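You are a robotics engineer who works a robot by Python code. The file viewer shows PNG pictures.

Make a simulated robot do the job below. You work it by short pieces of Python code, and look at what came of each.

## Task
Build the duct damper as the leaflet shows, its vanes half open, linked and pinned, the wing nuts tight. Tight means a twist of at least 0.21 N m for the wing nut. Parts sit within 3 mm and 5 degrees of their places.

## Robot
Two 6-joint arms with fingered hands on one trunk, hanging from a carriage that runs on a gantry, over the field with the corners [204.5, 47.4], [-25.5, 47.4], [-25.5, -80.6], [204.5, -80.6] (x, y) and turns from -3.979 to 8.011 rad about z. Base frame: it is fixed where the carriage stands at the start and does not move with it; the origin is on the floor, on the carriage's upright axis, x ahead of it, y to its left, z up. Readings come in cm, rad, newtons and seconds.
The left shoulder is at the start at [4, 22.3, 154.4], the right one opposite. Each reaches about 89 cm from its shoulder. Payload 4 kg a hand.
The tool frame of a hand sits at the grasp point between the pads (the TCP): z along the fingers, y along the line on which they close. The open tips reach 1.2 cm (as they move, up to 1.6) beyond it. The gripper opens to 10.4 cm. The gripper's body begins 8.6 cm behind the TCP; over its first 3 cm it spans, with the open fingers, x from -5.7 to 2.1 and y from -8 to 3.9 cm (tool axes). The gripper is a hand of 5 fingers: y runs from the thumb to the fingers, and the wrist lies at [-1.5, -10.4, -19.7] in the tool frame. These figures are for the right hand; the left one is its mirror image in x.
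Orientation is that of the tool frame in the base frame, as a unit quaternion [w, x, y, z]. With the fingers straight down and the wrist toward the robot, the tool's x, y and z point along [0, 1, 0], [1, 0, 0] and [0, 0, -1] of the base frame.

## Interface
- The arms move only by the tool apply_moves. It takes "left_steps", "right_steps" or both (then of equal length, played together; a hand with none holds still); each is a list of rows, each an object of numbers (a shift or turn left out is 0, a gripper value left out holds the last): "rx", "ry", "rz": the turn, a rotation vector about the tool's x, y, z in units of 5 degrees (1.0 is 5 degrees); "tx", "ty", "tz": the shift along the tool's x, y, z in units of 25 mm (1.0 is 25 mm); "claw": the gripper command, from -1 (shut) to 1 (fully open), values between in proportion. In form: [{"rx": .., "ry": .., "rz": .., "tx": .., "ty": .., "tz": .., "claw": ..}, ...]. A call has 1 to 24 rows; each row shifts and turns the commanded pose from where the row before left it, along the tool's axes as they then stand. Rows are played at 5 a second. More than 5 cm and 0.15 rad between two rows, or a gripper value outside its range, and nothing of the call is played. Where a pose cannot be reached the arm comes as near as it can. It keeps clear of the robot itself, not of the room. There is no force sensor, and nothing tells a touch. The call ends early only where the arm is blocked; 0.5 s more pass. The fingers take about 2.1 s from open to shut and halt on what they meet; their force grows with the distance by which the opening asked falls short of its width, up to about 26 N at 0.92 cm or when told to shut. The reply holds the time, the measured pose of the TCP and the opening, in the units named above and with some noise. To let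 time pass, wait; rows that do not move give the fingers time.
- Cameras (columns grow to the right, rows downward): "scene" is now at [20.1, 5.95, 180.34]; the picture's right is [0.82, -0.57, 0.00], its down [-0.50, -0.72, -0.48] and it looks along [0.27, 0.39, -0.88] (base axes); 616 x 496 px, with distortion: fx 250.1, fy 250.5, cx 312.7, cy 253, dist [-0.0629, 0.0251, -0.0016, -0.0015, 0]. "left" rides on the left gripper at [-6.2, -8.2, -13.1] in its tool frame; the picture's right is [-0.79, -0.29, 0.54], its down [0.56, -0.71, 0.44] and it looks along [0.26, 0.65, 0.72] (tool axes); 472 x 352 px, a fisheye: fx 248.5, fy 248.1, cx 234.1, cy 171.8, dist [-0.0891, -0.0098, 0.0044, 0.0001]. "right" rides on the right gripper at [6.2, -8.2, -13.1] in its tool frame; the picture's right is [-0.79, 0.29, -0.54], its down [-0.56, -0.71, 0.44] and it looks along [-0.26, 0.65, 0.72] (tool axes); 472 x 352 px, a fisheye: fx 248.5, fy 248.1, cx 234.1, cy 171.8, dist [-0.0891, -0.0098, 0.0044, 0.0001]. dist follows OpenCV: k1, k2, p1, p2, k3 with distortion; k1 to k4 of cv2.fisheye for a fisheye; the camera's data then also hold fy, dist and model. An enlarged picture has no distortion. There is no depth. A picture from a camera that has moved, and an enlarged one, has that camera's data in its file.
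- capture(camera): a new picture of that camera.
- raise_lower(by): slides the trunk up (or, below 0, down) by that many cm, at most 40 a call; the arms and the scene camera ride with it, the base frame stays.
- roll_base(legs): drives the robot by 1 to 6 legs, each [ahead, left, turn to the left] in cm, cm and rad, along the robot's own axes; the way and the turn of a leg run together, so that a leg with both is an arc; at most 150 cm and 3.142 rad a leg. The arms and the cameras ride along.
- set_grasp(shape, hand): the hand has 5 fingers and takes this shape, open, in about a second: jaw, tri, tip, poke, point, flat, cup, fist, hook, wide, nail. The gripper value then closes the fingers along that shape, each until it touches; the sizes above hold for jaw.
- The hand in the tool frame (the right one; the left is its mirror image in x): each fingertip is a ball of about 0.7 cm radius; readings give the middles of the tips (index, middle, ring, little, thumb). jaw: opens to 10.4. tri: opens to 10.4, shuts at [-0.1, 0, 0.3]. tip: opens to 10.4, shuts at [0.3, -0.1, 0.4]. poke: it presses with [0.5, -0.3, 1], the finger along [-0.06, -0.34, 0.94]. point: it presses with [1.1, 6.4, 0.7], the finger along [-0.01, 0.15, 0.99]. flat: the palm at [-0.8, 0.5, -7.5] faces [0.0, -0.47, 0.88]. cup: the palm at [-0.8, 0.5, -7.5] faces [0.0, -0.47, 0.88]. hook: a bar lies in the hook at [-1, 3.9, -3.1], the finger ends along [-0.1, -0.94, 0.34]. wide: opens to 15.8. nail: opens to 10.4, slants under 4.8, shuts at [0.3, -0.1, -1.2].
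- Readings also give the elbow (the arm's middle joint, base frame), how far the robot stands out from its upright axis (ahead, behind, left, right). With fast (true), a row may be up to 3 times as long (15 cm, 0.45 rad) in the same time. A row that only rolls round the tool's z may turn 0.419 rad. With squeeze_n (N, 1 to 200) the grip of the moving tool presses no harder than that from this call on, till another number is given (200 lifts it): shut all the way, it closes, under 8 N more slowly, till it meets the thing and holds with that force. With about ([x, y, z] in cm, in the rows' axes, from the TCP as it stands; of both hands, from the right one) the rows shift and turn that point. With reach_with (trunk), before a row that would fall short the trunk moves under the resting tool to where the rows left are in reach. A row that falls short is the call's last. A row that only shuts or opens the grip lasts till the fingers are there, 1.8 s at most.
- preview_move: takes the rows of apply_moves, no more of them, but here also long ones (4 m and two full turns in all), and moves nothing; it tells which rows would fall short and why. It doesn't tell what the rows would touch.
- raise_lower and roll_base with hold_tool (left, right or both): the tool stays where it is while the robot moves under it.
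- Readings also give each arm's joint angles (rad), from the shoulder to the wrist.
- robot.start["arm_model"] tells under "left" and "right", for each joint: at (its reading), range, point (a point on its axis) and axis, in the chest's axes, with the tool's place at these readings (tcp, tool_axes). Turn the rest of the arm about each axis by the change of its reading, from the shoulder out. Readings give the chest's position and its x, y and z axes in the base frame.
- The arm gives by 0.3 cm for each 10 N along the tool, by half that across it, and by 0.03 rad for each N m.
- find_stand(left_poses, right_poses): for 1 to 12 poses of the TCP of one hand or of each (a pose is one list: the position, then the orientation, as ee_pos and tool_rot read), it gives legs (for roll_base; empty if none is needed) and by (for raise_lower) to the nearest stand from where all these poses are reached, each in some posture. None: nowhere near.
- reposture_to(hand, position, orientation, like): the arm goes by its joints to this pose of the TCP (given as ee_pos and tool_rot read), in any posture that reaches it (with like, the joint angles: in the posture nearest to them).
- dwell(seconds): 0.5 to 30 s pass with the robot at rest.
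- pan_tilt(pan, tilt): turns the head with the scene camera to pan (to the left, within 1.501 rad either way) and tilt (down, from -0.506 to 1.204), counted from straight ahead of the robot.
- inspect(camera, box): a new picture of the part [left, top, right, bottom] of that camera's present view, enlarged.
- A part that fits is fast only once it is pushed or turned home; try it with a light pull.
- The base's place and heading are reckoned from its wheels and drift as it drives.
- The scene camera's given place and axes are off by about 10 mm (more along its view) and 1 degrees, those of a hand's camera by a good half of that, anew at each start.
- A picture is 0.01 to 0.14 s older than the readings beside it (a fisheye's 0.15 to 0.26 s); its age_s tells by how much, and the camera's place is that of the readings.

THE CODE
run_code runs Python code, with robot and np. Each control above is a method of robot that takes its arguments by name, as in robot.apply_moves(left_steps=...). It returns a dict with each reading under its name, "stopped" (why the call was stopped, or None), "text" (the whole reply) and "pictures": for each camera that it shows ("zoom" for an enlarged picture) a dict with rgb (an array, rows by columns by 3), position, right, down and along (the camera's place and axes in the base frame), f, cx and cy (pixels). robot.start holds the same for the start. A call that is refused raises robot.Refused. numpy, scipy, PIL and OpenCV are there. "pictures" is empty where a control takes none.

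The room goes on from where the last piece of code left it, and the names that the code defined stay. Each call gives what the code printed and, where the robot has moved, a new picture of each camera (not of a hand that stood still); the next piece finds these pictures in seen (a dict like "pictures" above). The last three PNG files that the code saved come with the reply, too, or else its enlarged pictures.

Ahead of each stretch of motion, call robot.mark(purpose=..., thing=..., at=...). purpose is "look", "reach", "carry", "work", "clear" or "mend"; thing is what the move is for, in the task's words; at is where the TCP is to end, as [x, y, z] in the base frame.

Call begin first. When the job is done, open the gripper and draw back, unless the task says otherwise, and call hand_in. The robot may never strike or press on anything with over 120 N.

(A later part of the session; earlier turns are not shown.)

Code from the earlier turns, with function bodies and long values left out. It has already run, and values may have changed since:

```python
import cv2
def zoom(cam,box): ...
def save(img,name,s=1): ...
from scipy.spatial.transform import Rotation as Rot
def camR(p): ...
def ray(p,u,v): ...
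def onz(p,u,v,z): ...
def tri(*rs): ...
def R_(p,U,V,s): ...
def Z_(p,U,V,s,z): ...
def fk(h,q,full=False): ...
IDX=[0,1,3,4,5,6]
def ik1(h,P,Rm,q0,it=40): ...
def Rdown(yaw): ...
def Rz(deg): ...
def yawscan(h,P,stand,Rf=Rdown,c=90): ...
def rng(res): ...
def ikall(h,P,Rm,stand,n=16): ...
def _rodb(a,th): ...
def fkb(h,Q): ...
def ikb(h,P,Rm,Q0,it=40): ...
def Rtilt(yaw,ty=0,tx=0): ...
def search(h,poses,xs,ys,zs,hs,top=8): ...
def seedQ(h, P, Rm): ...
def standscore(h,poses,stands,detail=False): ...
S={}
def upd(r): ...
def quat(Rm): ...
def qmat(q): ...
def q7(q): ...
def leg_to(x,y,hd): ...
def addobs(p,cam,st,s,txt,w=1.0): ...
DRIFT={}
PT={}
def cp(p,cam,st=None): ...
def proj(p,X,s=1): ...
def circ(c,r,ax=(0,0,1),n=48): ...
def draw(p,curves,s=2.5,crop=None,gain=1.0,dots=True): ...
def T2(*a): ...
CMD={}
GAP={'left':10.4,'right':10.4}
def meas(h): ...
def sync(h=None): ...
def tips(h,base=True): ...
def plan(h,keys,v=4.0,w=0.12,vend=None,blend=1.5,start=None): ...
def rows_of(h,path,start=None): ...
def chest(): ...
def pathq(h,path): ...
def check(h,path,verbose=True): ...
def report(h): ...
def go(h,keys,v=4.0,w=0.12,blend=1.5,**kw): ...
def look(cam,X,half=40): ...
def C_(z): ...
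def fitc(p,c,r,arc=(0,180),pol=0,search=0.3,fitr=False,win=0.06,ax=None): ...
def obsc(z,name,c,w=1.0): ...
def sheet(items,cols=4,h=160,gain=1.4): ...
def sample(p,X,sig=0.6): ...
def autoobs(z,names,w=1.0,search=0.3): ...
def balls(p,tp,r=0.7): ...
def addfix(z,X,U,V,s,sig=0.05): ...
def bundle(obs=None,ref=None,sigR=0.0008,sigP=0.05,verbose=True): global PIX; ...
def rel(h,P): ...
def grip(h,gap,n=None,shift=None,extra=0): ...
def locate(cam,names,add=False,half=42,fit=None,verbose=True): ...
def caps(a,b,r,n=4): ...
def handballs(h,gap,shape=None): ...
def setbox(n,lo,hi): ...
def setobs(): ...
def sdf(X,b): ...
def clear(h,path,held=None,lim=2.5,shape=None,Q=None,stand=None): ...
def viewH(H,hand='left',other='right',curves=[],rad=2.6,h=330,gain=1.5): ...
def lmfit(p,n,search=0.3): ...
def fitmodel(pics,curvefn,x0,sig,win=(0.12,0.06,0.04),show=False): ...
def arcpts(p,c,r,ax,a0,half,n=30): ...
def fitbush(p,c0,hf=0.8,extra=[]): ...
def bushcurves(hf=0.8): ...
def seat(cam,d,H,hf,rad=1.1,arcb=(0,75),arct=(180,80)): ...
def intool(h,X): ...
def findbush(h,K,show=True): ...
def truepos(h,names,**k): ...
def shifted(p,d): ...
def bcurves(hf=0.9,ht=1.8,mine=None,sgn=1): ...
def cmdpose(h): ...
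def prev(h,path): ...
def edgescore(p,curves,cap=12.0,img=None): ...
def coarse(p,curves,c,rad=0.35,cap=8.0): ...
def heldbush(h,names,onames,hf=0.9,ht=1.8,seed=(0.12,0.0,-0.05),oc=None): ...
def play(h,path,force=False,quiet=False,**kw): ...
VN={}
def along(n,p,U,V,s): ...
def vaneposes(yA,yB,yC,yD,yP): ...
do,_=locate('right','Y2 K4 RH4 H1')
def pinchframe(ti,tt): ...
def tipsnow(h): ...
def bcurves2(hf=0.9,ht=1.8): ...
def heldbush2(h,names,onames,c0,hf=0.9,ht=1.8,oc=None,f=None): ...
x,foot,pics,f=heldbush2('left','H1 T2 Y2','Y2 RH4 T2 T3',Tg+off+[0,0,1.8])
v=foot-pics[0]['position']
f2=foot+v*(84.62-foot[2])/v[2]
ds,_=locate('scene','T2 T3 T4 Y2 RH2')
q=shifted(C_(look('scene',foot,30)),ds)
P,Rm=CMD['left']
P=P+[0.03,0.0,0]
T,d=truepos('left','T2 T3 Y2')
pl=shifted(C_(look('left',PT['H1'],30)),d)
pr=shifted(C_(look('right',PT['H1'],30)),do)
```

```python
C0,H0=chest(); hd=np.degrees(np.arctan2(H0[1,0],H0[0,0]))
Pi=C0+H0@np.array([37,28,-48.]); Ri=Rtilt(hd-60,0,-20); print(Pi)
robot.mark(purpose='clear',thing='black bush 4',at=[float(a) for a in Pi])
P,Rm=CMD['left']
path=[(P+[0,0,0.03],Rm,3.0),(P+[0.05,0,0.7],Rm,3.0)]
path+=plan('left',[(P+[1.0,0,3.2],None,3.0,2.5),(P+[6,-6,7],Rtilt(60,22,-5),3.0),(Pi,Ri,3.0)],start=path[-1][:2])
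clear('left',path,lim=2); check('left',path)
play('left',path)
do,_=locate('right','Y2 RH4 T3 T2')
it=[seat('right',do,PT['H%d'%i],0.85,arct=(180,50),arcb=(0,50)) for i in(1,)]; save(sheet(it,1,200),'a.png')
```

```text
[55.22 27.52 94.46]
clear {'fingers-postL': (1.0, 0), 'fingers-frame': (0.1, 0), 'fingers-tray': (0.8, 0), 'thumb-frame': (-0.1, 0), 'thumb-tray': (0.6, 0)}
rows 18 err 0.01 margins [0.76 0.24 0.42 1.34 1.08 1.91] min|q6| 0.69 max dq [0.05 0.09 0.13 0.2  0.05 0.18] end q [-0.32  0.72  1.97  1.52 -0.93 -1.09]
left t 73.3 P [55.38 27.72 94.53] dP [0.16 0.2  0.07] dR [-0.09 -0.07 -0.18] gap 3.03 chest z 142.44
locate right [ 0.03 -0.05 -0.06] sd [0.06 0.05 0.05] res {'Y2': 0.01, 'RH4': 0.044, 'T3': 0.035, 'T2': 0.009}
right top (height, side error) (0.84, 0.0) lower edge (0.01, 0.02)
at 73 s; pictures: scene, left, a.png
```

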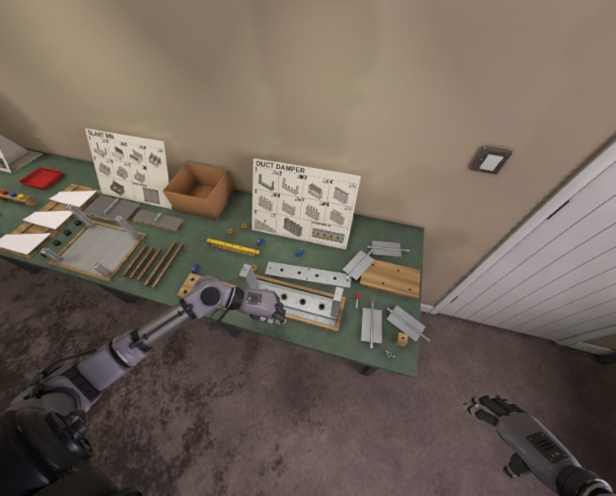

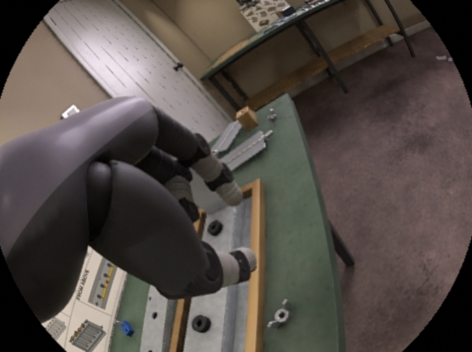

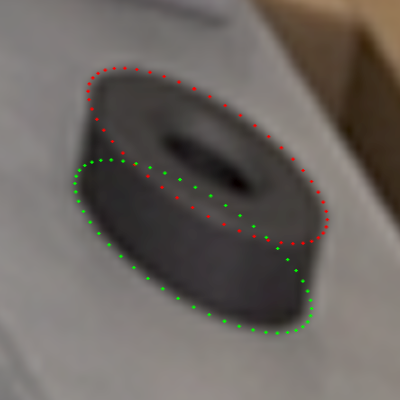

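```python
def vaneposes2():
    ps=[]
    for n,y in zip('ABCD',(101,154,64,187)):
        v=VN[n]; ps+=[(v['f']+v['a']*13.2+[0,0,0.5],Rdown(y)),(v['f']+v['a']*2+[0,0,17],Rdown(y))]
    for i in(1,4): ps+=[(PT['H%d'%i]+[0,0,15],Rdown(225)),(PT['H%d'%i]+[0,7,17.5],Rdown(215))]
    return ps
ps=vaneposes2()
search('right',ps,range(70,91,3),range(-8,13,3),(144,147,150,153),(134,140,146,152),8)
rail=[((58,51.2,83),Rdown(275)),((58,51.2,103),Rdown(272)),((56,39.2,104),Rdown(270)),((56,39.2,99),Rdown(270))]
print('rail');search('right',rail,range(70,111,8),range(-8,41,8),(135,142,150),(140,160,180,200),8)
print(standscore('right',rail,[(81,-1,150,143)],True)[:2])
```

```text
(88, -2, 150, 152) 0.13 [0.1 0.8 0.4 0.6 0.3 0.3 0.5 0.2 0.2 0.3 0.5 0.6]
(88, 1, 150, 152) 0.1 [0.2 0.9 0.4 0.5 0.3 0.3 0.5 0.1 0.1 0.2 0.4 0.6]
(88, -5, 147, 146) 0.1 [0.2 0.8 0.6 0.7 0.4 0.3 0.7 0.2 0.1 0.2 0.3 0.4]
(85, -2, 150, 146) 0.07 [0.1 0.8 0.5 0.6 0.4 0.4 0.6 0.2 0.1 0.2 0.4 0.5]
(85, -2, 147, 146) 0.07 [0.3 0.9 0.5 0.5 0.3 0.3 0.6 0.1 0.1 0.2 0.3 0.5]
(88, 1, 147, 152) 0.07 [0.3 0.8 0.4 0.4 0.3 0.2 0.5 0.1 0.1 0.2 0.4 0.5]
(88, -2, 150, 146) 0.05 [0.1 0.8 0.5 0.7 0.3 0.3 0.6 0.2 0.1 0.2 0.3 0.4]
(88, 4, 153, 152) 0.05 [0.1 0.8 0.3 0.5 0.2 0.2 0.5 0.2 0.  0.2 0.3 0.5]
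rail
(110, 16, 142, 200) 0.56 [0.6 0.8 0.6 0.6]
(102, 16, 150, 200) 0.54 [0.6 0.5 0.5 0.7]
(102, 24, 150, 200) 0.49 [0.7 0.6 0.5 0.6]
(86, 8, 150, 180) 0.38 [0.6 0.6 0.4 0.5]
(110, 24, 142, 200) 0.37 [0.6 0.7 0.4 0.4]
(94, 0, 142, 180) 0.37 [0.4 0.4 0.4 0.4]
(110, 32, 150, 200) 0.35 [0.5 0.5 0.4 0.4]
(102, 32, 150, 200) 0.34 [0.5 0.5 0.3 0.4]
(array([[-6.38, -3.54, -6.91, -2.49]]), array([[[ 0.58,  0.09,  0.64,  0.47, -1.65, -2.45],
        [ 0.63,  0.14,  1.09,  0.66, -2.01, -2.12],
        [ 0.41, -0.06,  1.52,  0.6 , -2.01, -1.87],
        [ 0.4 , -0.07,  1.36,  0.53, -2.01, -1.99]]]))
at 73 s; pictures: none, as the robot has not moved
```

```python
robot.mark(purpose='reach',thing='the stand for the vanes',at=[66,42,112])
upd(robot.raise_lower(by=6.6))
leg=leg_to(87,-2,150); print(leg)
r=upd(robot.roll_base(legs=[leg])); print(r['text'])
upd(robot.pan_tilt(pan=-0.95,tilt=1.12)); sync()
```

```text
[7.9952077357702835, -22.77659129989813, 1.3709086393828827]
clock: 78.5
left_ee_pos: [40.74, -7.8, 101.04]
left_tool_rot: [0.0, -0.002, 0.985, 0.174]
left_finger_gap: 3.03
left_shape: tip
left_fingertips: [[-0.72, 2.13, 0.39], [0.96, -0.43, -4.74], [2.63, -0.62, -5.55], [4.24, -1.02, -6.25], [-0.07, -2.25, 0.33]]
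left_joint angles: [-0.314, 0.716, 0.0, 1.965, 1.515, -0.937, -1.087]
left_elbow: [65.7, -41.44, 123.68]
right_ee_pos: [65.92, 41.98, 111.67]
right_tool_rot: [0.002, 0.82, -0.572, 0.001]
right_finger_gap: 10.36
right_shape: jaw
right_fingertips: [[1.13, 5.83, 0.25], [-1.02, 5.96, 0.4], [-3.04, 5.84, 0.05], [-5.48, 5.47, -1.83], [0.01, -5.89, 0.26]]
right_joint angles: [-0.086, 0.602, 0.0, 2.272, 0.958, -1.461, -0.393]
right_elbow: [103.41, 36.49, 120.26]
trunk travel left (down, up): [-66.3, 13.7]
robot x, y, heading: [87.23, -2.06, 2.618]
stands out: [48.8, 9.4, 52.5, 49.4]
chest position: [86.93, -2.26, 149.02]
chest axes: [[-0.8679, 0.4967, -0.0001], [-0.4967, -0.8679, 0.0001], [0.0, 0.0002, 1.0]]
head pan, tilt: [0.6, 0.981]
at 80 s; pictures: scene, right, left
```

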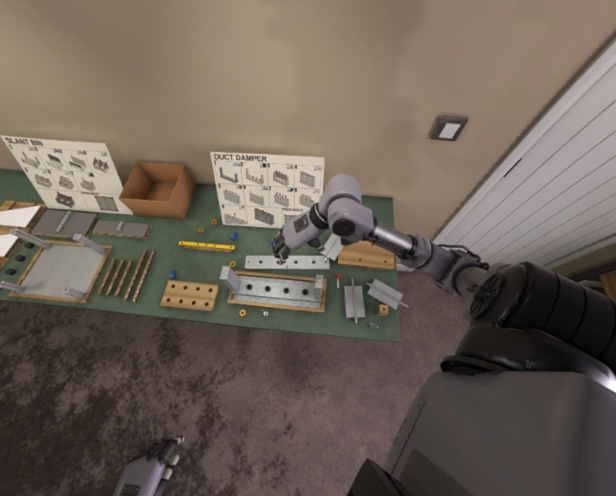

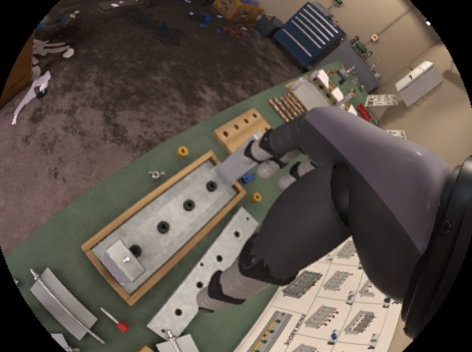

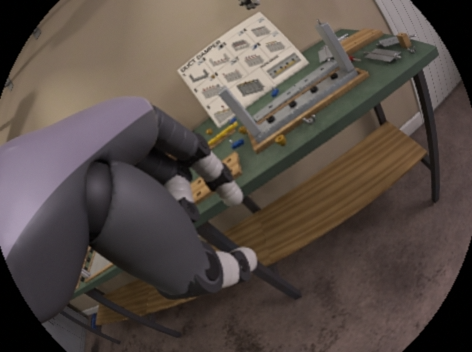

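```python
CUR=2; DRIFT[2]=np.zeros(3)
def relocal(spec,search=0.6):
    items=[]
    for cam,names in spec:
        for n in names.split():
            z=look(cam,PT[n],42); p=C_(z); c,r,e,ok=lmfit(p,n,search); items.append((p,[circ(c,r,n=24)],c,r*1.7))
            good=ok>=0.75 and e<0.03; print(cam,n,(c-PT[n])[:2],round(e,3),round(ok,2),'' if good else 'skip')
            if good: obsc(z,n,c)
    save(sheet(items,8,100),'a.png')
relocal([('scene','T1 T2 T3 T4 Y1 Y2 Y3 Y4 RH1 RH3'),('right','T1 T2 T3 Y2 Y3 RH2'),('left','T2 T3 Y2')])
```

```text
scene T1 [ 0.01 -0.06] 0.01 1.0 
scene T2 [-0.01 -0.06] 0.009 1.0 
scene T3 [ 0.05 -0.06] 0.009 1.0 
scene T4 [ 0.08 -0.07] 0.009 1.0 
scene Y1 [-0.05  0.04] 0.008 1.0 
scene Y2 [ 0.02 -0.07] 0.013 1.0 
scene Y3 [ 0.01 -0.05] 0.013 1.0 
scene Y4 [-0.08  0.05] 0.011 1.0 
scene RH1 [ 0.03 -0.06] 0.008 1.0 
scene RH3 [ 0.01 -0.05] 0.009 1.0 
right T1 [-0.24  0.11] 0.004 1.0 
right T2 [-0.25  0.08] 0.004 1.0 
right T3 [-0.18  0.1 ] 0.003 1.0 
right Y2 [-0.28  0.05] 0.011 1.0 
right Y3 [-0.27  0.1 ] 0.011 1.0 
right RH2 [-0.16  0.06] 0.006 1.0 
left T2 [-0.08  0.07] 0.041 0.58 skip
left T3 [-0.02  0.07] 0.055 0.5 skip
left Y2 [-0.06  0.02] 0.01 1.0
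at 80 s; pictures: a.png
```

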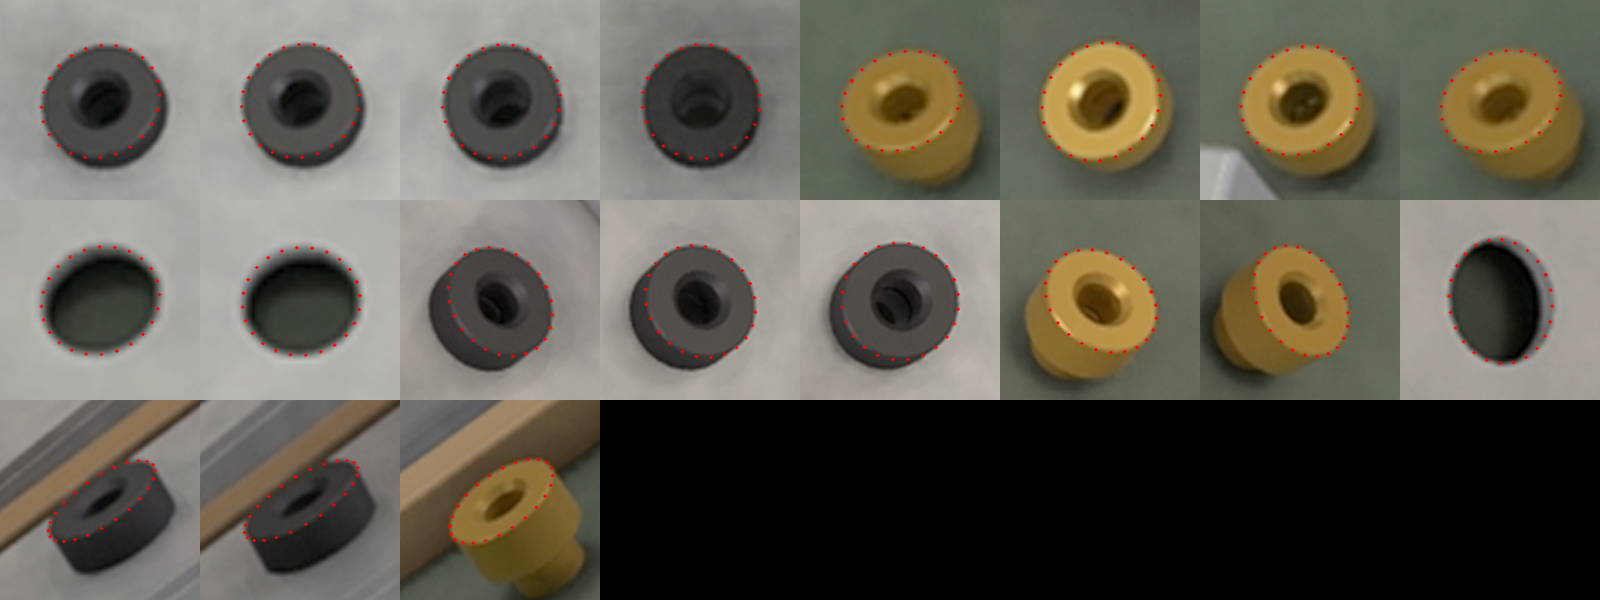

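```python
sd=bundle(sigP=0.08)
def setvanes():
    for n,(f1,f2,t1,t2) in dict(A=('Afb','Aff','Atb','Atf'),B=('Bfl','Bfr','Btl','Btr'),C=('Cfb','Cff','Ctb','Ctf'),D=('Dfl','Dfr','Dtl','Dtr')).items():
        f=(PT[f1]+PT[f2])/2; t=(PT[t1]+PT[t2])/2; a=(t-f)/np.linalg.norm(t-f); b=(PT[f2]-PT[f1]+PT[t2]-PT[t1])/2; b-=a*(a@b)
        VN[n]=dict(f=f,t=t,a=a,b=b/np.linalg.norm(b))
setvanes(); setobs()
for n in 'H1 H4 T1 T2 T3 T4 SL SR'.split(): print(n,PT[n])
print(VN['C'])
FR=pinchframe((0.6,1.0,0.4),(0,-1.1,0.32)); MR=np.array([0.3,-0.05,0.36])
def pinchpose(c,yaw,lean=0): Rm=Rtilt(yaw,lean,0)@FR.T; return np.array(c,float)-Rm@MR,Rm
v=VN['C']; Gc=v['f']+13.2*v['a']; yC=np.degrees(np.arctan2(v['a'][1],v['a'][0]))+90; print(Gc,yC)
G,Rg=pinchpose(Gc,yC)
robot.mark(purpose='reach',thing='vane 1',at=[float(a) for a in G])
upd(robot.set_grasp(shape='tip',hand='right')); GAP['right']=10.4
path=plan('right',[((82,42,107),Rdown(150),6),((98,40,96),Rdown(100),2.6),(G+[0,0,4],Rg,2.6,3),(G+[0,0,2.4],None,None,0.8)],w=0.14)
check('right',path); clear('right',path); print(prev('right',path))
```

```text
rms px 0.26 pix [-0.26 -0.26] drift {0: [-0.002, -0.1153, 0.0003], 1: [0.0335, 0.0201, 0.0013], 2: [0.0, 0.0, 0.0]} tips [ 0.14  0.05  0.05 -0.08 -0.03  0.04  0.02 -0.1 ]
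scene [ 0.11 -0.08  0.96] [-0.35 -0.17  0.32] sd [0.09 0.09 0.13] [0.05 0.06 0.07]
left [ 0.15 -0.13  1.59] [-0.56  0.18  0.01] sd [0.06 0.05 0.09] [0.06 0.06 0.06]
right [-0.04 -0.21 -0.29] [-0.56 -0.66 -0.06] sd [0.04 0.05 0.1 ] [0.06 0.05 0.06]
view dev deg [0.06 0.02 0.02 0.   0.04 0.05 0.   0.02 0.01 0.   0.07 0.06 0.05 0.07 0.01 0.01 0.03 0.03] cm [0.05 0.24 0.09 0.01 0.09 0.08 0.04 0.09 0.13 0.1  0.17 0.16 0.12 0.16 0.04 0.05 0.12 0.08]
  out left 0 PLfl [1.53 0.65]
  out right 0 PRfl [-1.4  -0.55]
  out left 1 Btr [-1.23 -0.28]
H1 [45.49 39.19 84.17]
H4 [66.47 39.2  84.15]
T1 [45.47 39.23 84.97]
T2 [52.44 39.21 84.96]
T3 [59.47 39.23 84.91]
T4 [66.52 39.26 84.96]
SL [ 40.61  39.17 100.15]
SR [ 71.37  39.2  100.11]
{'f': array([91.16, 44.57, 82.81]), 't': array([101.84,  39.38,  82.3 ]), 'a': array([ 0.9 , -0.44, -0.04]), 'b': array([-0.44, -0.9 , -0.01])}
[103.02  38.81  82.24] 64.10567961714776
rows 22 err 0.75 margins [0.03 0.33 0.08 1.94 0.63 0.8 ] min|q6| 0.74 max dq [0.21 0.19 0.06 0.31 0.17 0.42] end q [-0.79  0.16  1.68 -0.58 -1.18  2.2 ]
clear {'thumb-bench': (2.0, 21)}
["right hand would fall short: row 6, 7 (row 6: the arm can't take that pose from this posture; short by 2.6 cm and 0.14 rad; another posture of the arm reaches the last pose; with reach_with the robot looks for a place from which the rows are in reach)"]
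at 81 s; pictures: scene, right
```

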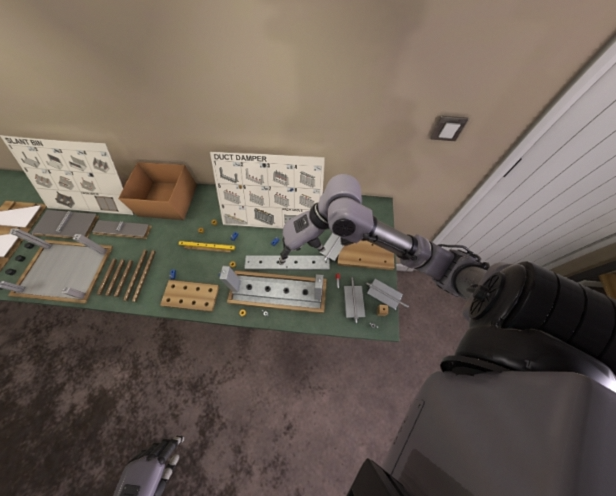

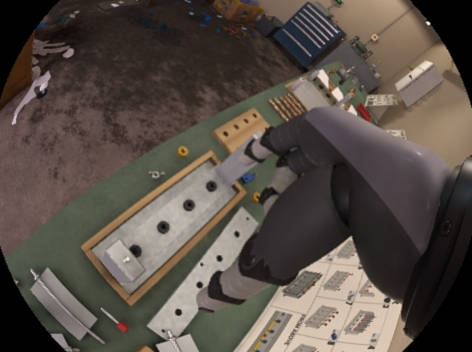

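```python
def solveq(h,P,Rm,q0,stand=None):
    C,Hc=stand or chest(); Pl=(Hc.T@(np.array(P,float)-C))[None]; Rl=(Hc.T@Rm)[None]
    Q,e,_=ikb(h,np.repeat(Pl,2,0),np.repeat(Rl,2,0),np.vstack([q0,seedQ(h,Pl,Rl)]),60)
    ok=(e<0.05)&(Q[:,4]<0)
    if not ok.any(): raise RuntimeError('no IK %s %s %s'%(P,e,Q))
    i=np.argmin(np.where(ok,np.abs(Q-q0).sum(1),99)); return Q[i]
def jkeys(h,keys,n=6,start=None):
    "expands keys marked 'j' (5th entry) into joint-space way points"
    C,Hc=chest(); P,Rm=start or CMD[h]; q=solveq(h,P,Rm,np.array(S[h+'_joint angles'])[IDX]); g=GAP[h]; out=[]
    for k in keys:
        k=list(k)+[None]*(5-len(k)); P=P if k[0] is None else np.array(k[0],float); Rm=Rm if k[1] is None else k[1]; g1=g if k[2] is None else k[2]
        q1=solveq(h,P,Rm,q); vv=[] if k[3] is None else [k[3]]
        if k[4]:
            t=np.linspace(0,1,n+1)[1:-1]; Pp,Rr,_,_=fkb(h,q+t[:,None]*(q1-q))
            out+=[(C+Hc@a,Hc@b,g+(g1-g)*tt,*vv) for a,b,tt in zip(Pp,Rr,t)]
        out.append((P,Rm,g1,*vv)); q=q1; g=g1
    return out
def jplan(h,keys,v=4.5,w=0.135,start=None,blend=1.5): return plan(h,jkeys(h,keys,start=start),v,w,blend=blend,start=start)
def show(h,path,**k):
    check(h,path); clear(h,path,**k); print(prev(h,path)); print(np.array([p for p,_,_ in path[::3]]).round(1).tolist())
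path=jplan('right',[((82,46,103),Rdown(160),6,None,1),(G+[0,0,5],Rg,2.8,None,1),(G+[0,0,2.4],None,None,1.0)])
show('right',path)
```

```text
Traceback (most recent call last):
  File "code73", line 22, in <module>
    path=jplan('right',[((82,46,103),Rdown(160),6,None,1),(G+[0,0,5],Rg,2.8,None,1),(G+[0,0,2.4],None,None,1.0)])
  File "code73", line 19, in jplan
    def jplan(h,keys,v=4.5,w=0.135,start=None,blend=1.5): return plan(h,jkeys(h,keys,start=start),v,w,blend=blend,start=start)
                                                                        ~~~~~^^^^^^^^^^^^^^^^^^^^
  File "code73", line 13, in jkeys
    q1=solveq(h,P,Rm,q); vv=[] if k[3] is None else [k[3]]
  File "code73", line 6, in solveq
    if not ok.any(): raise RuntimeError('no IK %s %s %s'%(P,e,Q))
                     ^^^^^^^^^^^^^^^^^^^^^^^^^^^^^^^^^^^^^^^^^^^^
RuntimeError: no IK [ 82.  46. 103.] [0.15 0.15] [[-1.08  1.27  2.13 -0.26 -0.43  1.36]
 [-1.08  1.27  2.13 -0.26 -0.43  1.36]]
at 81 s; pictures: none, as the robot has not moved
```

```python
path=jplan('right',[(G+[0,0,6],Rg,2.8,None,1),(G+[0,0,2.4],None,None,1.0)])
show('right',path)
C0,H0=chest(); hd=np.degrees(np.arctan2(H0[1,0],H0[0,0]))
for zc in(149,154):
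  print(zc)
  for P in[(90,45,99),(85,47,100),(78,47,101),(70,47,101),(86,31,99),(80,30,101),(70,30,101)]:
    ys=list(range(45,240,15)); mg=standscore('right',[(P,Rdown(y)) for y in ys],[(C0[0],C0[1],zc,hd)])[0]; print(P,' '.join('%d:%s'%(y,('%.1f'%m if m>0 else '-')) for y,m in zip(ys,mg)))
```

```text
rows 26 err 0.02 margins [0.3  0.33 0.25 1.94 0.55 0.8 ] min|q6| 1.18 max dq [0.05 0.03 0.04 0.09 0.02 0.16] end q [-0.79  0.16  1.68 -0.58 -1.18  2.2 ]
clear {'fingers-postR': (2.0, 7), 'thumb-block': (1.9, 19), 'thumb-bench': (2.0, 25)}
['every row is in reach']
[[66.4, 42.1, 110.9], [69.3, 42.6, 106.5], [72.9, 42.7, 102.2], [77.1, 42.7, 98.0], [82.2, 42.3, 94.1], [88.4, 41.7, 91.0], [95.7, 40.5, 89.0], [103.1, 38.7, 88.4], [103.3, 38.6, 85.5]]
149
(90, 45, 99) 45:0.2 60:0.4 75:0.4 90:0.3 105:0.3 120:0.1 135:0.0 150:- 165:- 180:- 195:- 210:- 225:0.0
(85, 47, 100) 45:0.2 60:0.3 75:0.4 90:0.4 105:0.3 120:0.3 135:0.3 150:0.2 165:0.1 180:- 195:- 210:0.1 225:0.4
(78, 47, 101) 45:0.1 60:0.2 75:0.2 90:0.3 105:0.4 120:0.4 135:0.3 150:0.3 165:0.4 180:0.4 195:0.4 210:0.5 225:0.6
(70, 47, 101) 45:0.1 60:0.1 75:0.1 90:0.1 105:0.2 120:0.3 135:0.4 150:0.4 165:0.4 180:0.5 195:0.5 210:0.6 225:0.5
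(86, 31, 99) 45:- 60:- 75:- 90:- 105:- 120:- 135:0.1 150:0.2 165:0.1 180:0.1 195:0.1 210:0.2 225:0.2
(80, 30, 101) 45:- 60:- 75:- 90:- 105:- 120:- 135:- 150:- 165:0.1 180:0.1 195:0.1 210:0.1 225:0.1
(70, 30, 101) 45:- 60:- 75:- 90:- 105:- 120:- 135:- 150:- 165:- 180:0.0 195:0.2 210:0.2 225:0.3
154
(90, 45, 99) 45:0.3 60:0.4 75:0.4 90:0.4 105:0.3 120:0.3 135:0.2 150:0.2 165:0.1 180:0.1 195:0.1 210:0.3 225:0.4
(85, 47, 100) 45:0.3 60:0.3 75:0.4 90:0.4 105:0.5 120:0.4 135:0.4 150:0.3 165:0.3 180:0.3 195:0.3 210:0.5 225:0.6
(78, 47, 101) 45:0.2 60:0.2 75:0.2 90:0.3 105:0.3 120:0.4 135:0.5 150:0.5 165:0.5 180:0.5 195:0.6 210:0.6 225:0.7
(70, 47, 101) 45:0.1 60:0.1 75:0.1 90:0.1 105:0.2 120:0.2 135:0.3 150:0.5 165:0.6 180:0.6 195:0.7 210:0.7 225:0.6
(86, 31, 99) 45:- 60:- 75:- 90:- 105:- 120:0.0 135:0.1 150:0.2 165:0.2 180:0.2 195:0.3 210:0.3 225:0.3
(80, 30, 101) 45:- 60:- 75:- 90:- 105:- 120:- 135:- 150:0.0 165:0.2 180:0.2 195:0.2 210:0.3 225:0.3
(70, 30, 101) 45:- 60:- 75:- 90:- 105:- 120:- 135:- 150:- 165:- 180:0.1 195:0.2 210:0.3 225:0.3
at 81 s; pictures: scene
```

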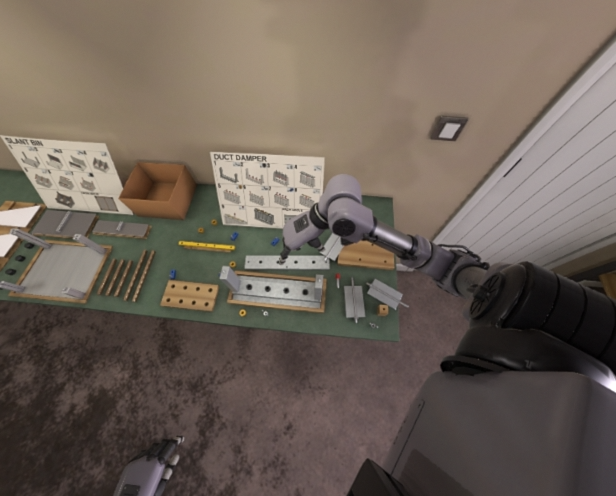

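```python
path=jplan('right',[((81,47,98),Rdown(140),6,None,1),(G+[-1,1,8],Rg,2.8,None,1),(G+[0,0,3.2],None,None,2.5),(G+[0,0,2.4],None,None,0.8)])
show('right',path,lim=3.5); play('right',path); print(S['right_fingertips'])
def vanecurves(f,a,b):
    n=np.cross(a,b); L=lambda p,q,k=12:np.linspace(p,q,k)
    c=[f-3.39*b,f+3.39*b,f+11.9*a+3.39*b,f+11.9*a-3.39*b]
    return [np.vstack([L(c[i],c[(i+1)%4]) for i in range(4)]),circ(f+14.3*a,0.4,a,16),circ(f-0.42*a,0.9,a,20),np.array([f-2.1*a]),np.array([f+15.68*a])]
z=look('right',Gc,100); save(draw(C_(z),vanecurves(v['f'],v['a'],v['b'])+balls(C_(z),tips('right')[[0,4]]),2.2,gain=1.2),'a.png')
```

```text
rows 25 err 0.0 margins [0.3  0.33 0.25 1.94 0.57 0.8 ] min|q6| 0.82 max dq [0.1  0.03 0.09 0.15 0.11 0.18] end q [-0.79  0.16  1.68 -0.58 -1.18  2.2 ]
clear {'fingers-bench': (3.1, 24), 'thumb-bench': (2.0, 24), 'thumb-block': (3.2, 24)}
['every row is in reach']
[[66.4, 42.4, 110.8], [69.9, 44.7, 105.8], [75.7, 46.8, 100.7], [83.0, 46.4, 96.6], [87.8, 45.0, 93.9], [92.8, 43.3, 91.9], [98.0, 41.4, 90.8], [102.6, 39.3, 89.2], [103.3, 38.6, 85.0]]
right t 87.3 P [103.38  38.7   85.03] dP [0.11 0.06 0.03] dR [ 0.17 -0.11 -0.1 ] gap 2.85 chest z 149.02
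[[0.72, 2.03, 0.42], [-1.04, -0.42, -4.7], [-2.58, -0.81, -5.47], [-4.24, -0.89, -6.24], [-0.04, -2.22, 0.22]]
at 87 s; pictures: scene, right, a.png
```

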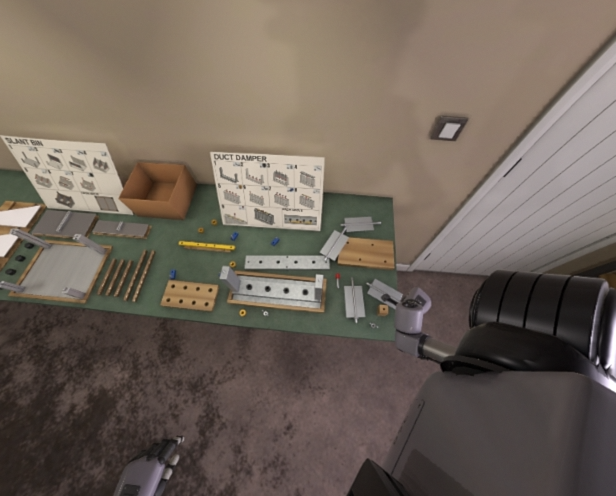

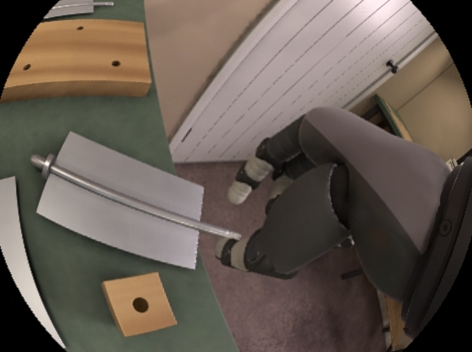

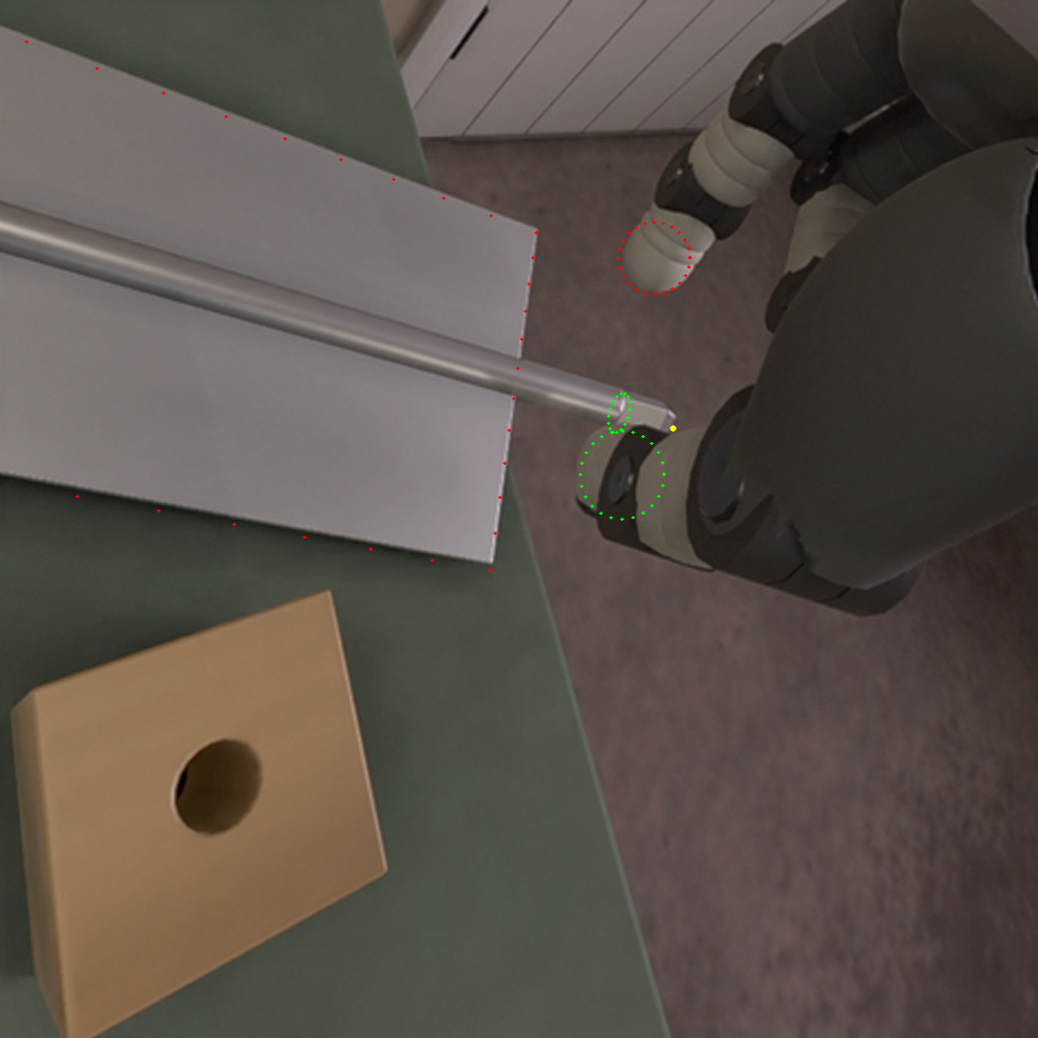

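```python
p=C_(z); print('edge',Z_(p,420,170,2.2,81.9),Z_(p,610,780,2.2,81.9))
def vpose(x,R0): Rv=Rot.from_rotvec(x[3:6]).as_matrix()@R0; return x[:3],Rv[:,0],Rv[:,1]
def vmodel(R0,parts=('long','top','foot','shaft','pin')):
    def fn(x,p):
        f,a,b=vpose(x,R0); L=lambda p_,q_,k=16:np.linspace(p_,q_,k); out=[]
        if 'long' in parts: out+=[(L(f+s*3.39*b+0.3*a,f+s*3.39*b+11.6*a,30),0) for s in(1,-1)]
        if 'top' in parts: out+=[(L(f+s*1.2*b+11.9*a,f+s*3.2*b+11.9*a,10),0) for s in(1,-1)]
        if 'foot' in parts: out+=[(L(f+s*1.4*b,f+s*3.2*b,10),0) for s in(1,-1)]
        n=np.cross(a,f-p['position']); n/=np.linalg.norm(n)
        if 'shaft' in parts: out+=[(L(f+s*0.4*n+12.3*a,f+s*0.4*n+14.1*a,8),0) for s in(1,-1)]
        if 'pin' in parts: out+=[(L(f+s*0.4*n-1.0*a,f+s*0.4*n-1.6*a,8),0) for s in(1,-1)]
        return out
    return fn
def fitvane(pics,f,a,b,parts=('long','top','foot','shaft','pin'),sig=(0.3,0.03),win=(0.3,0.15,0.07,0.04)):
    R0=np.array([a,b,np.cross(a,b)]).T; fn=vmodel(R0,parts)
    x,s_,e=fitmodel(pics,fn,np.r_[f,0,0,0],[sig[0]]*3+[sig[1]]*3,win=win); f,a,b=vpose(x,R0)
    print('vane f',f,'a',np.round(a,3).tolist(),'b',np.round(b,3).tolist(),'sd',s_[:3],np.degrees(s_[3:]),round(e,2)); return f,a,b
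z2=look('right',v['f'],70); zs=look('scene',v['f']+5*v['a'],30)
f,a,b=fitvane([C_(z),C_(z2)],v['f'],v['a'],v['b'],sig=(0.1,0.01))
print('grip point',f+13.2*a,'relative to TCP reading',f+13.2*a-meas('right')[0],'planned',Gc-CMD['right'][0])
save(draw(C_(z2),vanecurves(f,a,b),2,gain=1.2),'a.png')
```

```text
edge [101.32  44.28  81.9 ] [101.69  32.48  81.9 ]
vane f [91.24 44.67 82.8 ] a [0.898, -0.437, -0.043] b [-0.438, -0.899, -0.005] sd [0.   0.01 0.02] [0.1  0.16 0.06] 0.05
grip point [103.09  38.89  82.24] relative to TCP reading [-0.29  0.19 -2.79] planned [-0.25  0.17 -2.76]
at 87 s; pictures: a.png
```

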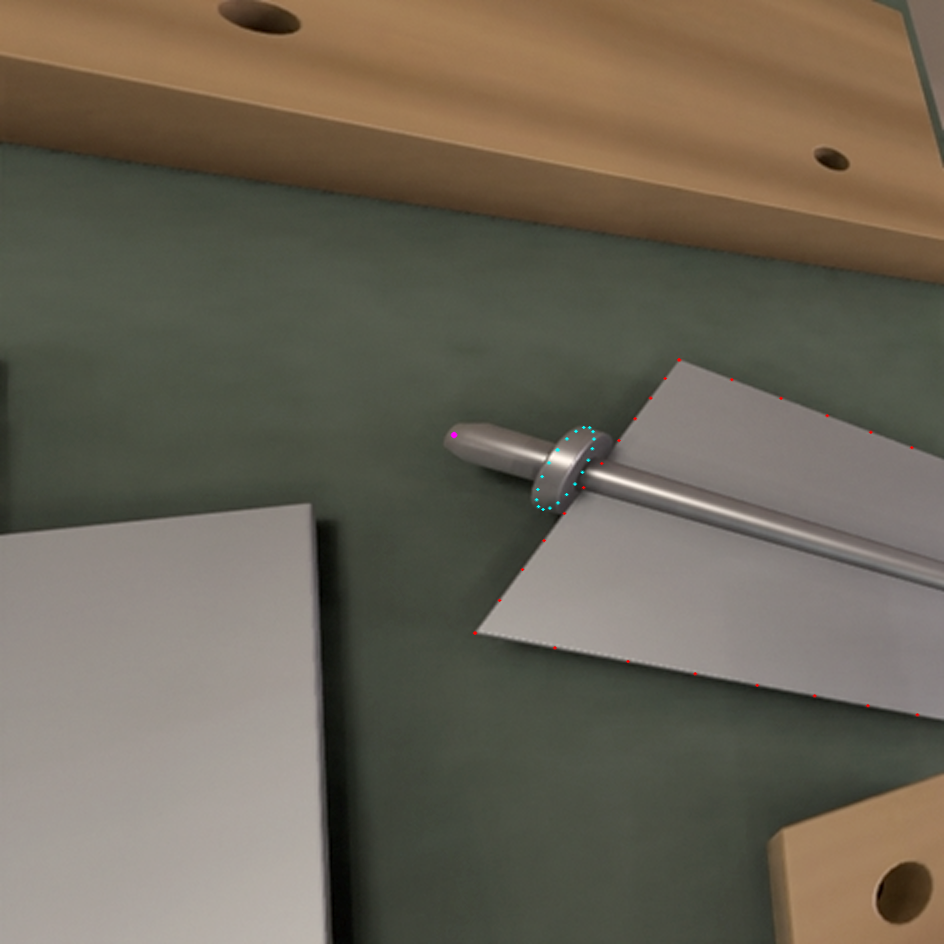

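```python
VN['C'].update(f=f-[0.08,0.08,0.05],a=a,b=b); v=VN['C']
Gc=v['f']+13.3*v['a']+[0,0,0.05]; G,Rg=pinchpose(Gc,yC)
go('right',[(G+[0,0,1.2],Rg,1.7,1.0),(G,None,None,0.6)],blend=0,quiet=True)
grip('right',0,5)
z=look('right',Gc,45); save(draw(C_(z),balls(C_(z),tips('right')[[0,4]]),1.5,gain=1.2),'a.png')
```

```text
right t 90.1 P [103.51  38.72  82.49] dP [ 0.16  0.12 -0.11] dR [ 0.11  0.03 -0.1 ] gap 0.38 chest z 149.02
[[0.61, 0.89, 0.41], [-0.95, -0.36, -5.25], [-2.67, -0.69, -6.09], [-4.23, -1.02, -6.49], [-0.05, -0.91, 0.27]]
at 90 s; pictures: scene, right, a.png
```

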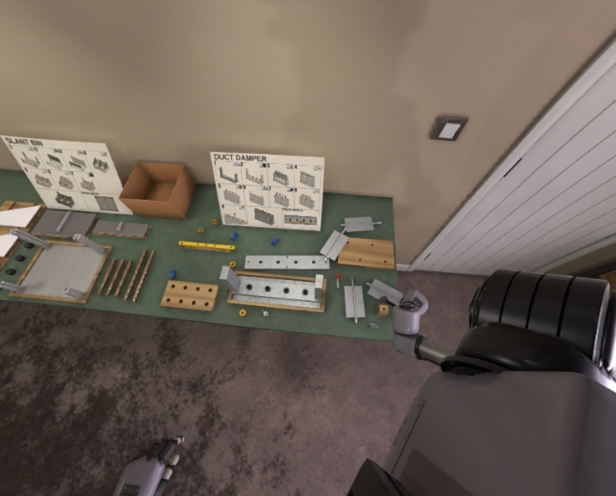

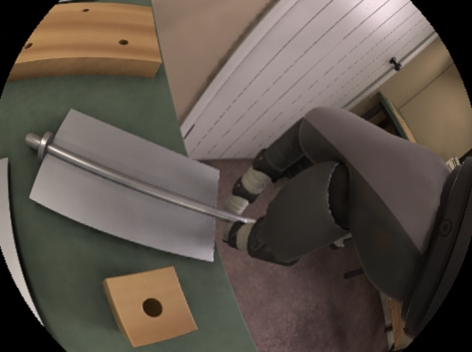

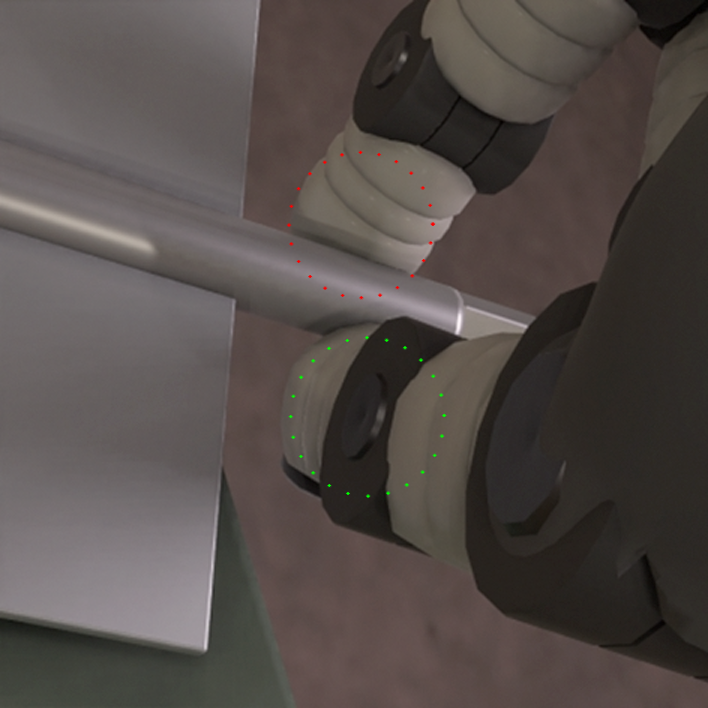

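```python
ah=v['a']*[1,1,0]; ah/=np.linalg.norm(ah); Lr=15.45; Fo=Gc-Lr*ah; Fo[2]=82.25
def arc(th): t=np.radians(th); return Fo+Lr*(np.cos(t)*ah+np.sin(t)*np.array([0,0,1.]))
robot.mark(purpose='carry',thing='vane 1',at=[45.5,39.2,99.0])
path=[(*pinchpose(arc(t),yC),None) for t in(2,5,9,14,20,27,32,35)]
play('right',path); print(S['right_fingertips'])
z=look('right',arc(35)-7*(arc(35)-Fo)/Lr,110); a_=(arc(35)-Fo)/Lr
zl_=look('left',arc(35)-7*a_,30)
save(np.hstack([draw(C_(q),vanecurves(Fo+2.15*a_,a_,v['b']),1.7,gain=1.2) for q in(z,zl_)]),'a.png')
```

```text
right t 92.3 P [100.99  39.79  91.45] dP [ 0.15 -0.03 -0.02] dR [ 0.06 -0.07 -0.1 ] gap 0.4 chest z 149.02
[[0.61, 0.89, 0.41], [-0.93, -0.32, -5.73], [-2.67, -0.5, -6.45], [-4.34, -0.79, -6.89], [-0.08, -0.85, 0.31]]
at 92 s; pictures: scene, right, a.png
```

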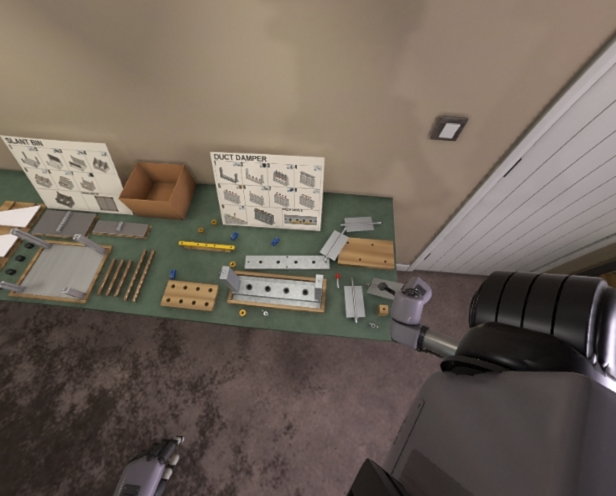

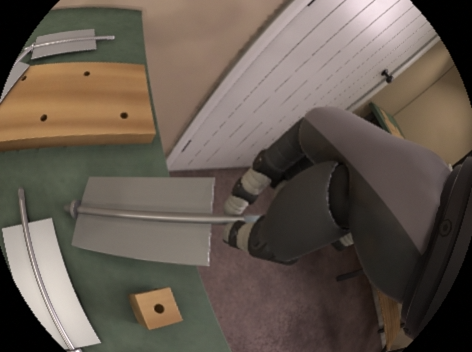

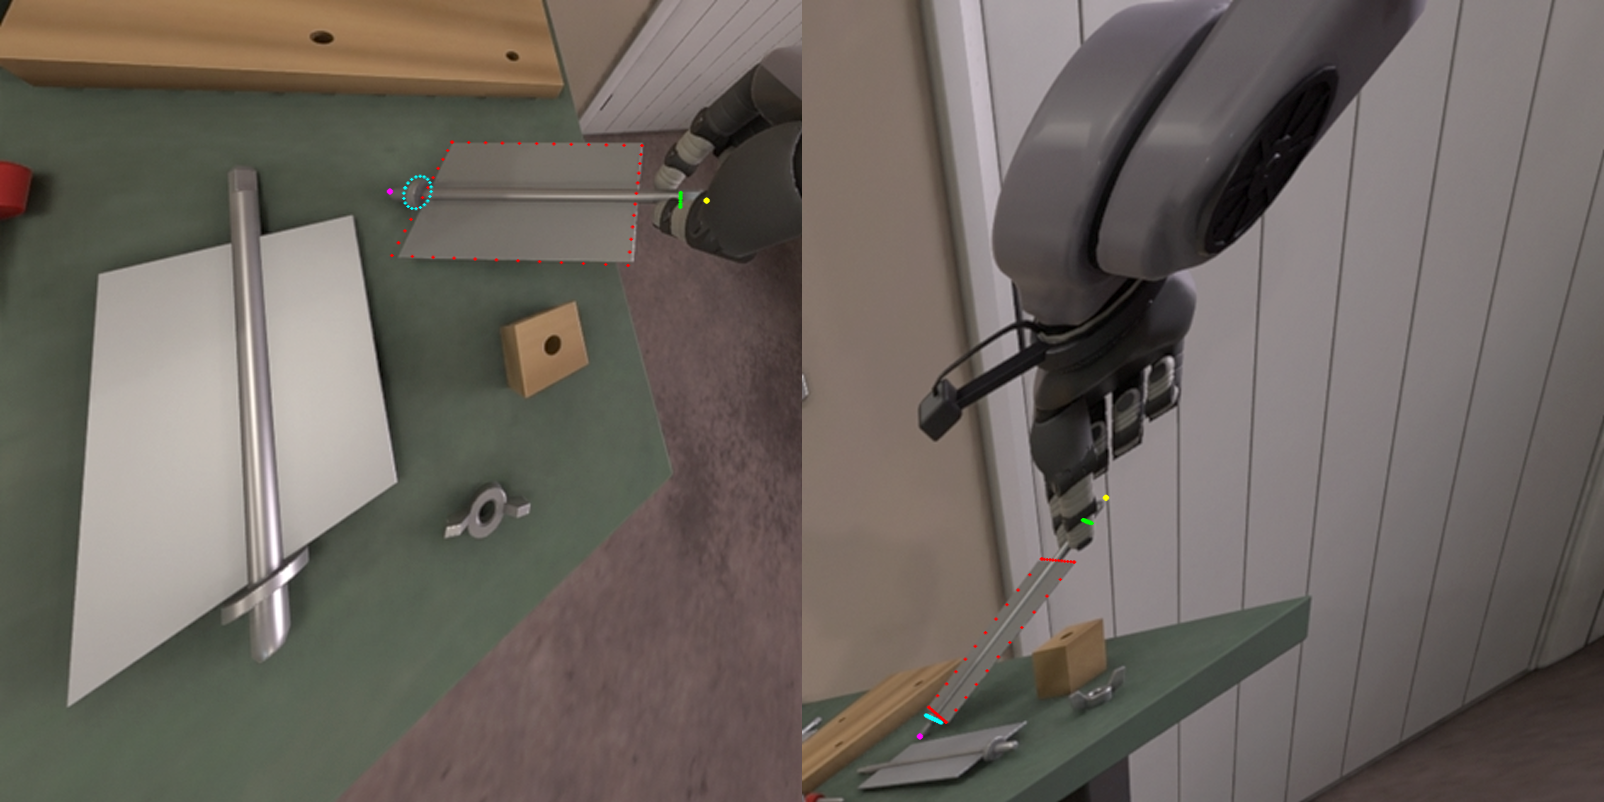

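```python
def arc(th):
    t=np.radians(th); L=Lr-0.3*np.clip((th-35)/55,0,1); return Fo+L*(np.cos(t)*ah+np.sin(t)*np.array([0,0,1.]))
path=[(*pinchpose(arc(t),yC),None) for t in(39,46,54,62,70,77,83,87,90)]+[(*pinchpose(arc(90)+[0,0,dz],yC),None) for dz in(0.3,1.0,2.0,2.8)]
play('right',path); print(S['right_fingertips'])
def heldvane(parts=('long','top','foot','pin'),b0=None,cams=('right','left'),lm={},f0=None,a0=(0,0,1.),win=(0.8,0.4,0.15,0.07,0.04),sv=True):
    P,Rm=CMD['right']; c=P+Rm@MR; a0=np.array(a0,float); b0=(Rm@FR)[:,1] if b0 is None else b0; b0=b0-a0*(a0@b0); b0/=np.linalg.norm(b0); f0=c-13.3*a0 if f0 is None else f0
    pics=[]
    for cam in cams:
        d=locate(cam,lm[cam])[0] if lm.get(cam) else (P-meas('right')[0] if cam=='right' else np.zeros(3))
        pics.append(shifted(C_(look(cam,f0+5*a0-d,{'right':70,'left':45,'scene':42}[cam])),d))
    f,a,b=fitvane(pics,f0,a0,b0,parts,sig=(0.5,0.06),win=win)
    print('tilt deg',np.degrees(a[:2]),'blade angle',np.degrees(np.arctan2(b[1],b[0])).round(1),'foot tip',f-2.15*a,'pinch at s',((c-f)@a).round(2),'off axis',(c-f)-a*((c-f)@a))
    if sv: save(np.hstack([cv2.resize(draw(q,vanecurves(f,a,b),1.6,gain=1.2),None,fx=472/q['rgb'].shape[0],fy=472/q['rgb'].shape[0]) for q in pics]),'a.png')
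    return f,a,b,pics
f,a,b,pics=heldvane()
```

```text
right t 95.2 P [ 89.51  45.53 100.4 ] dP [ 0.05  0.17 -0.16] dR [ 0.11  0.03 -0.1 ] gap 0.5 chest z 149.02
[[0.62, 0.83, 0.37], [-0.93, -0.32, -5.73], [-2.67, -0.5, -6.45], [-4.34, -0.79, -6.89], [0.03, -0.87, 0.32]]
vane f [88.47 45.67 87.06] a [0.051, -0.014, 0.999] b [0.404, 0.915, -0.008] sd [0.01 0.01 0.02] [0.04 0.06 0.09] 0.54
tilt deg [ 2.92 -0.8 ] blade angle 66.2 foot tip [88.36 45.7  84.91] pinch at s 13.16 off axis [ 0.07  0.05 -0.  ]
at 95 s; pictures: scene, right, a.png
```

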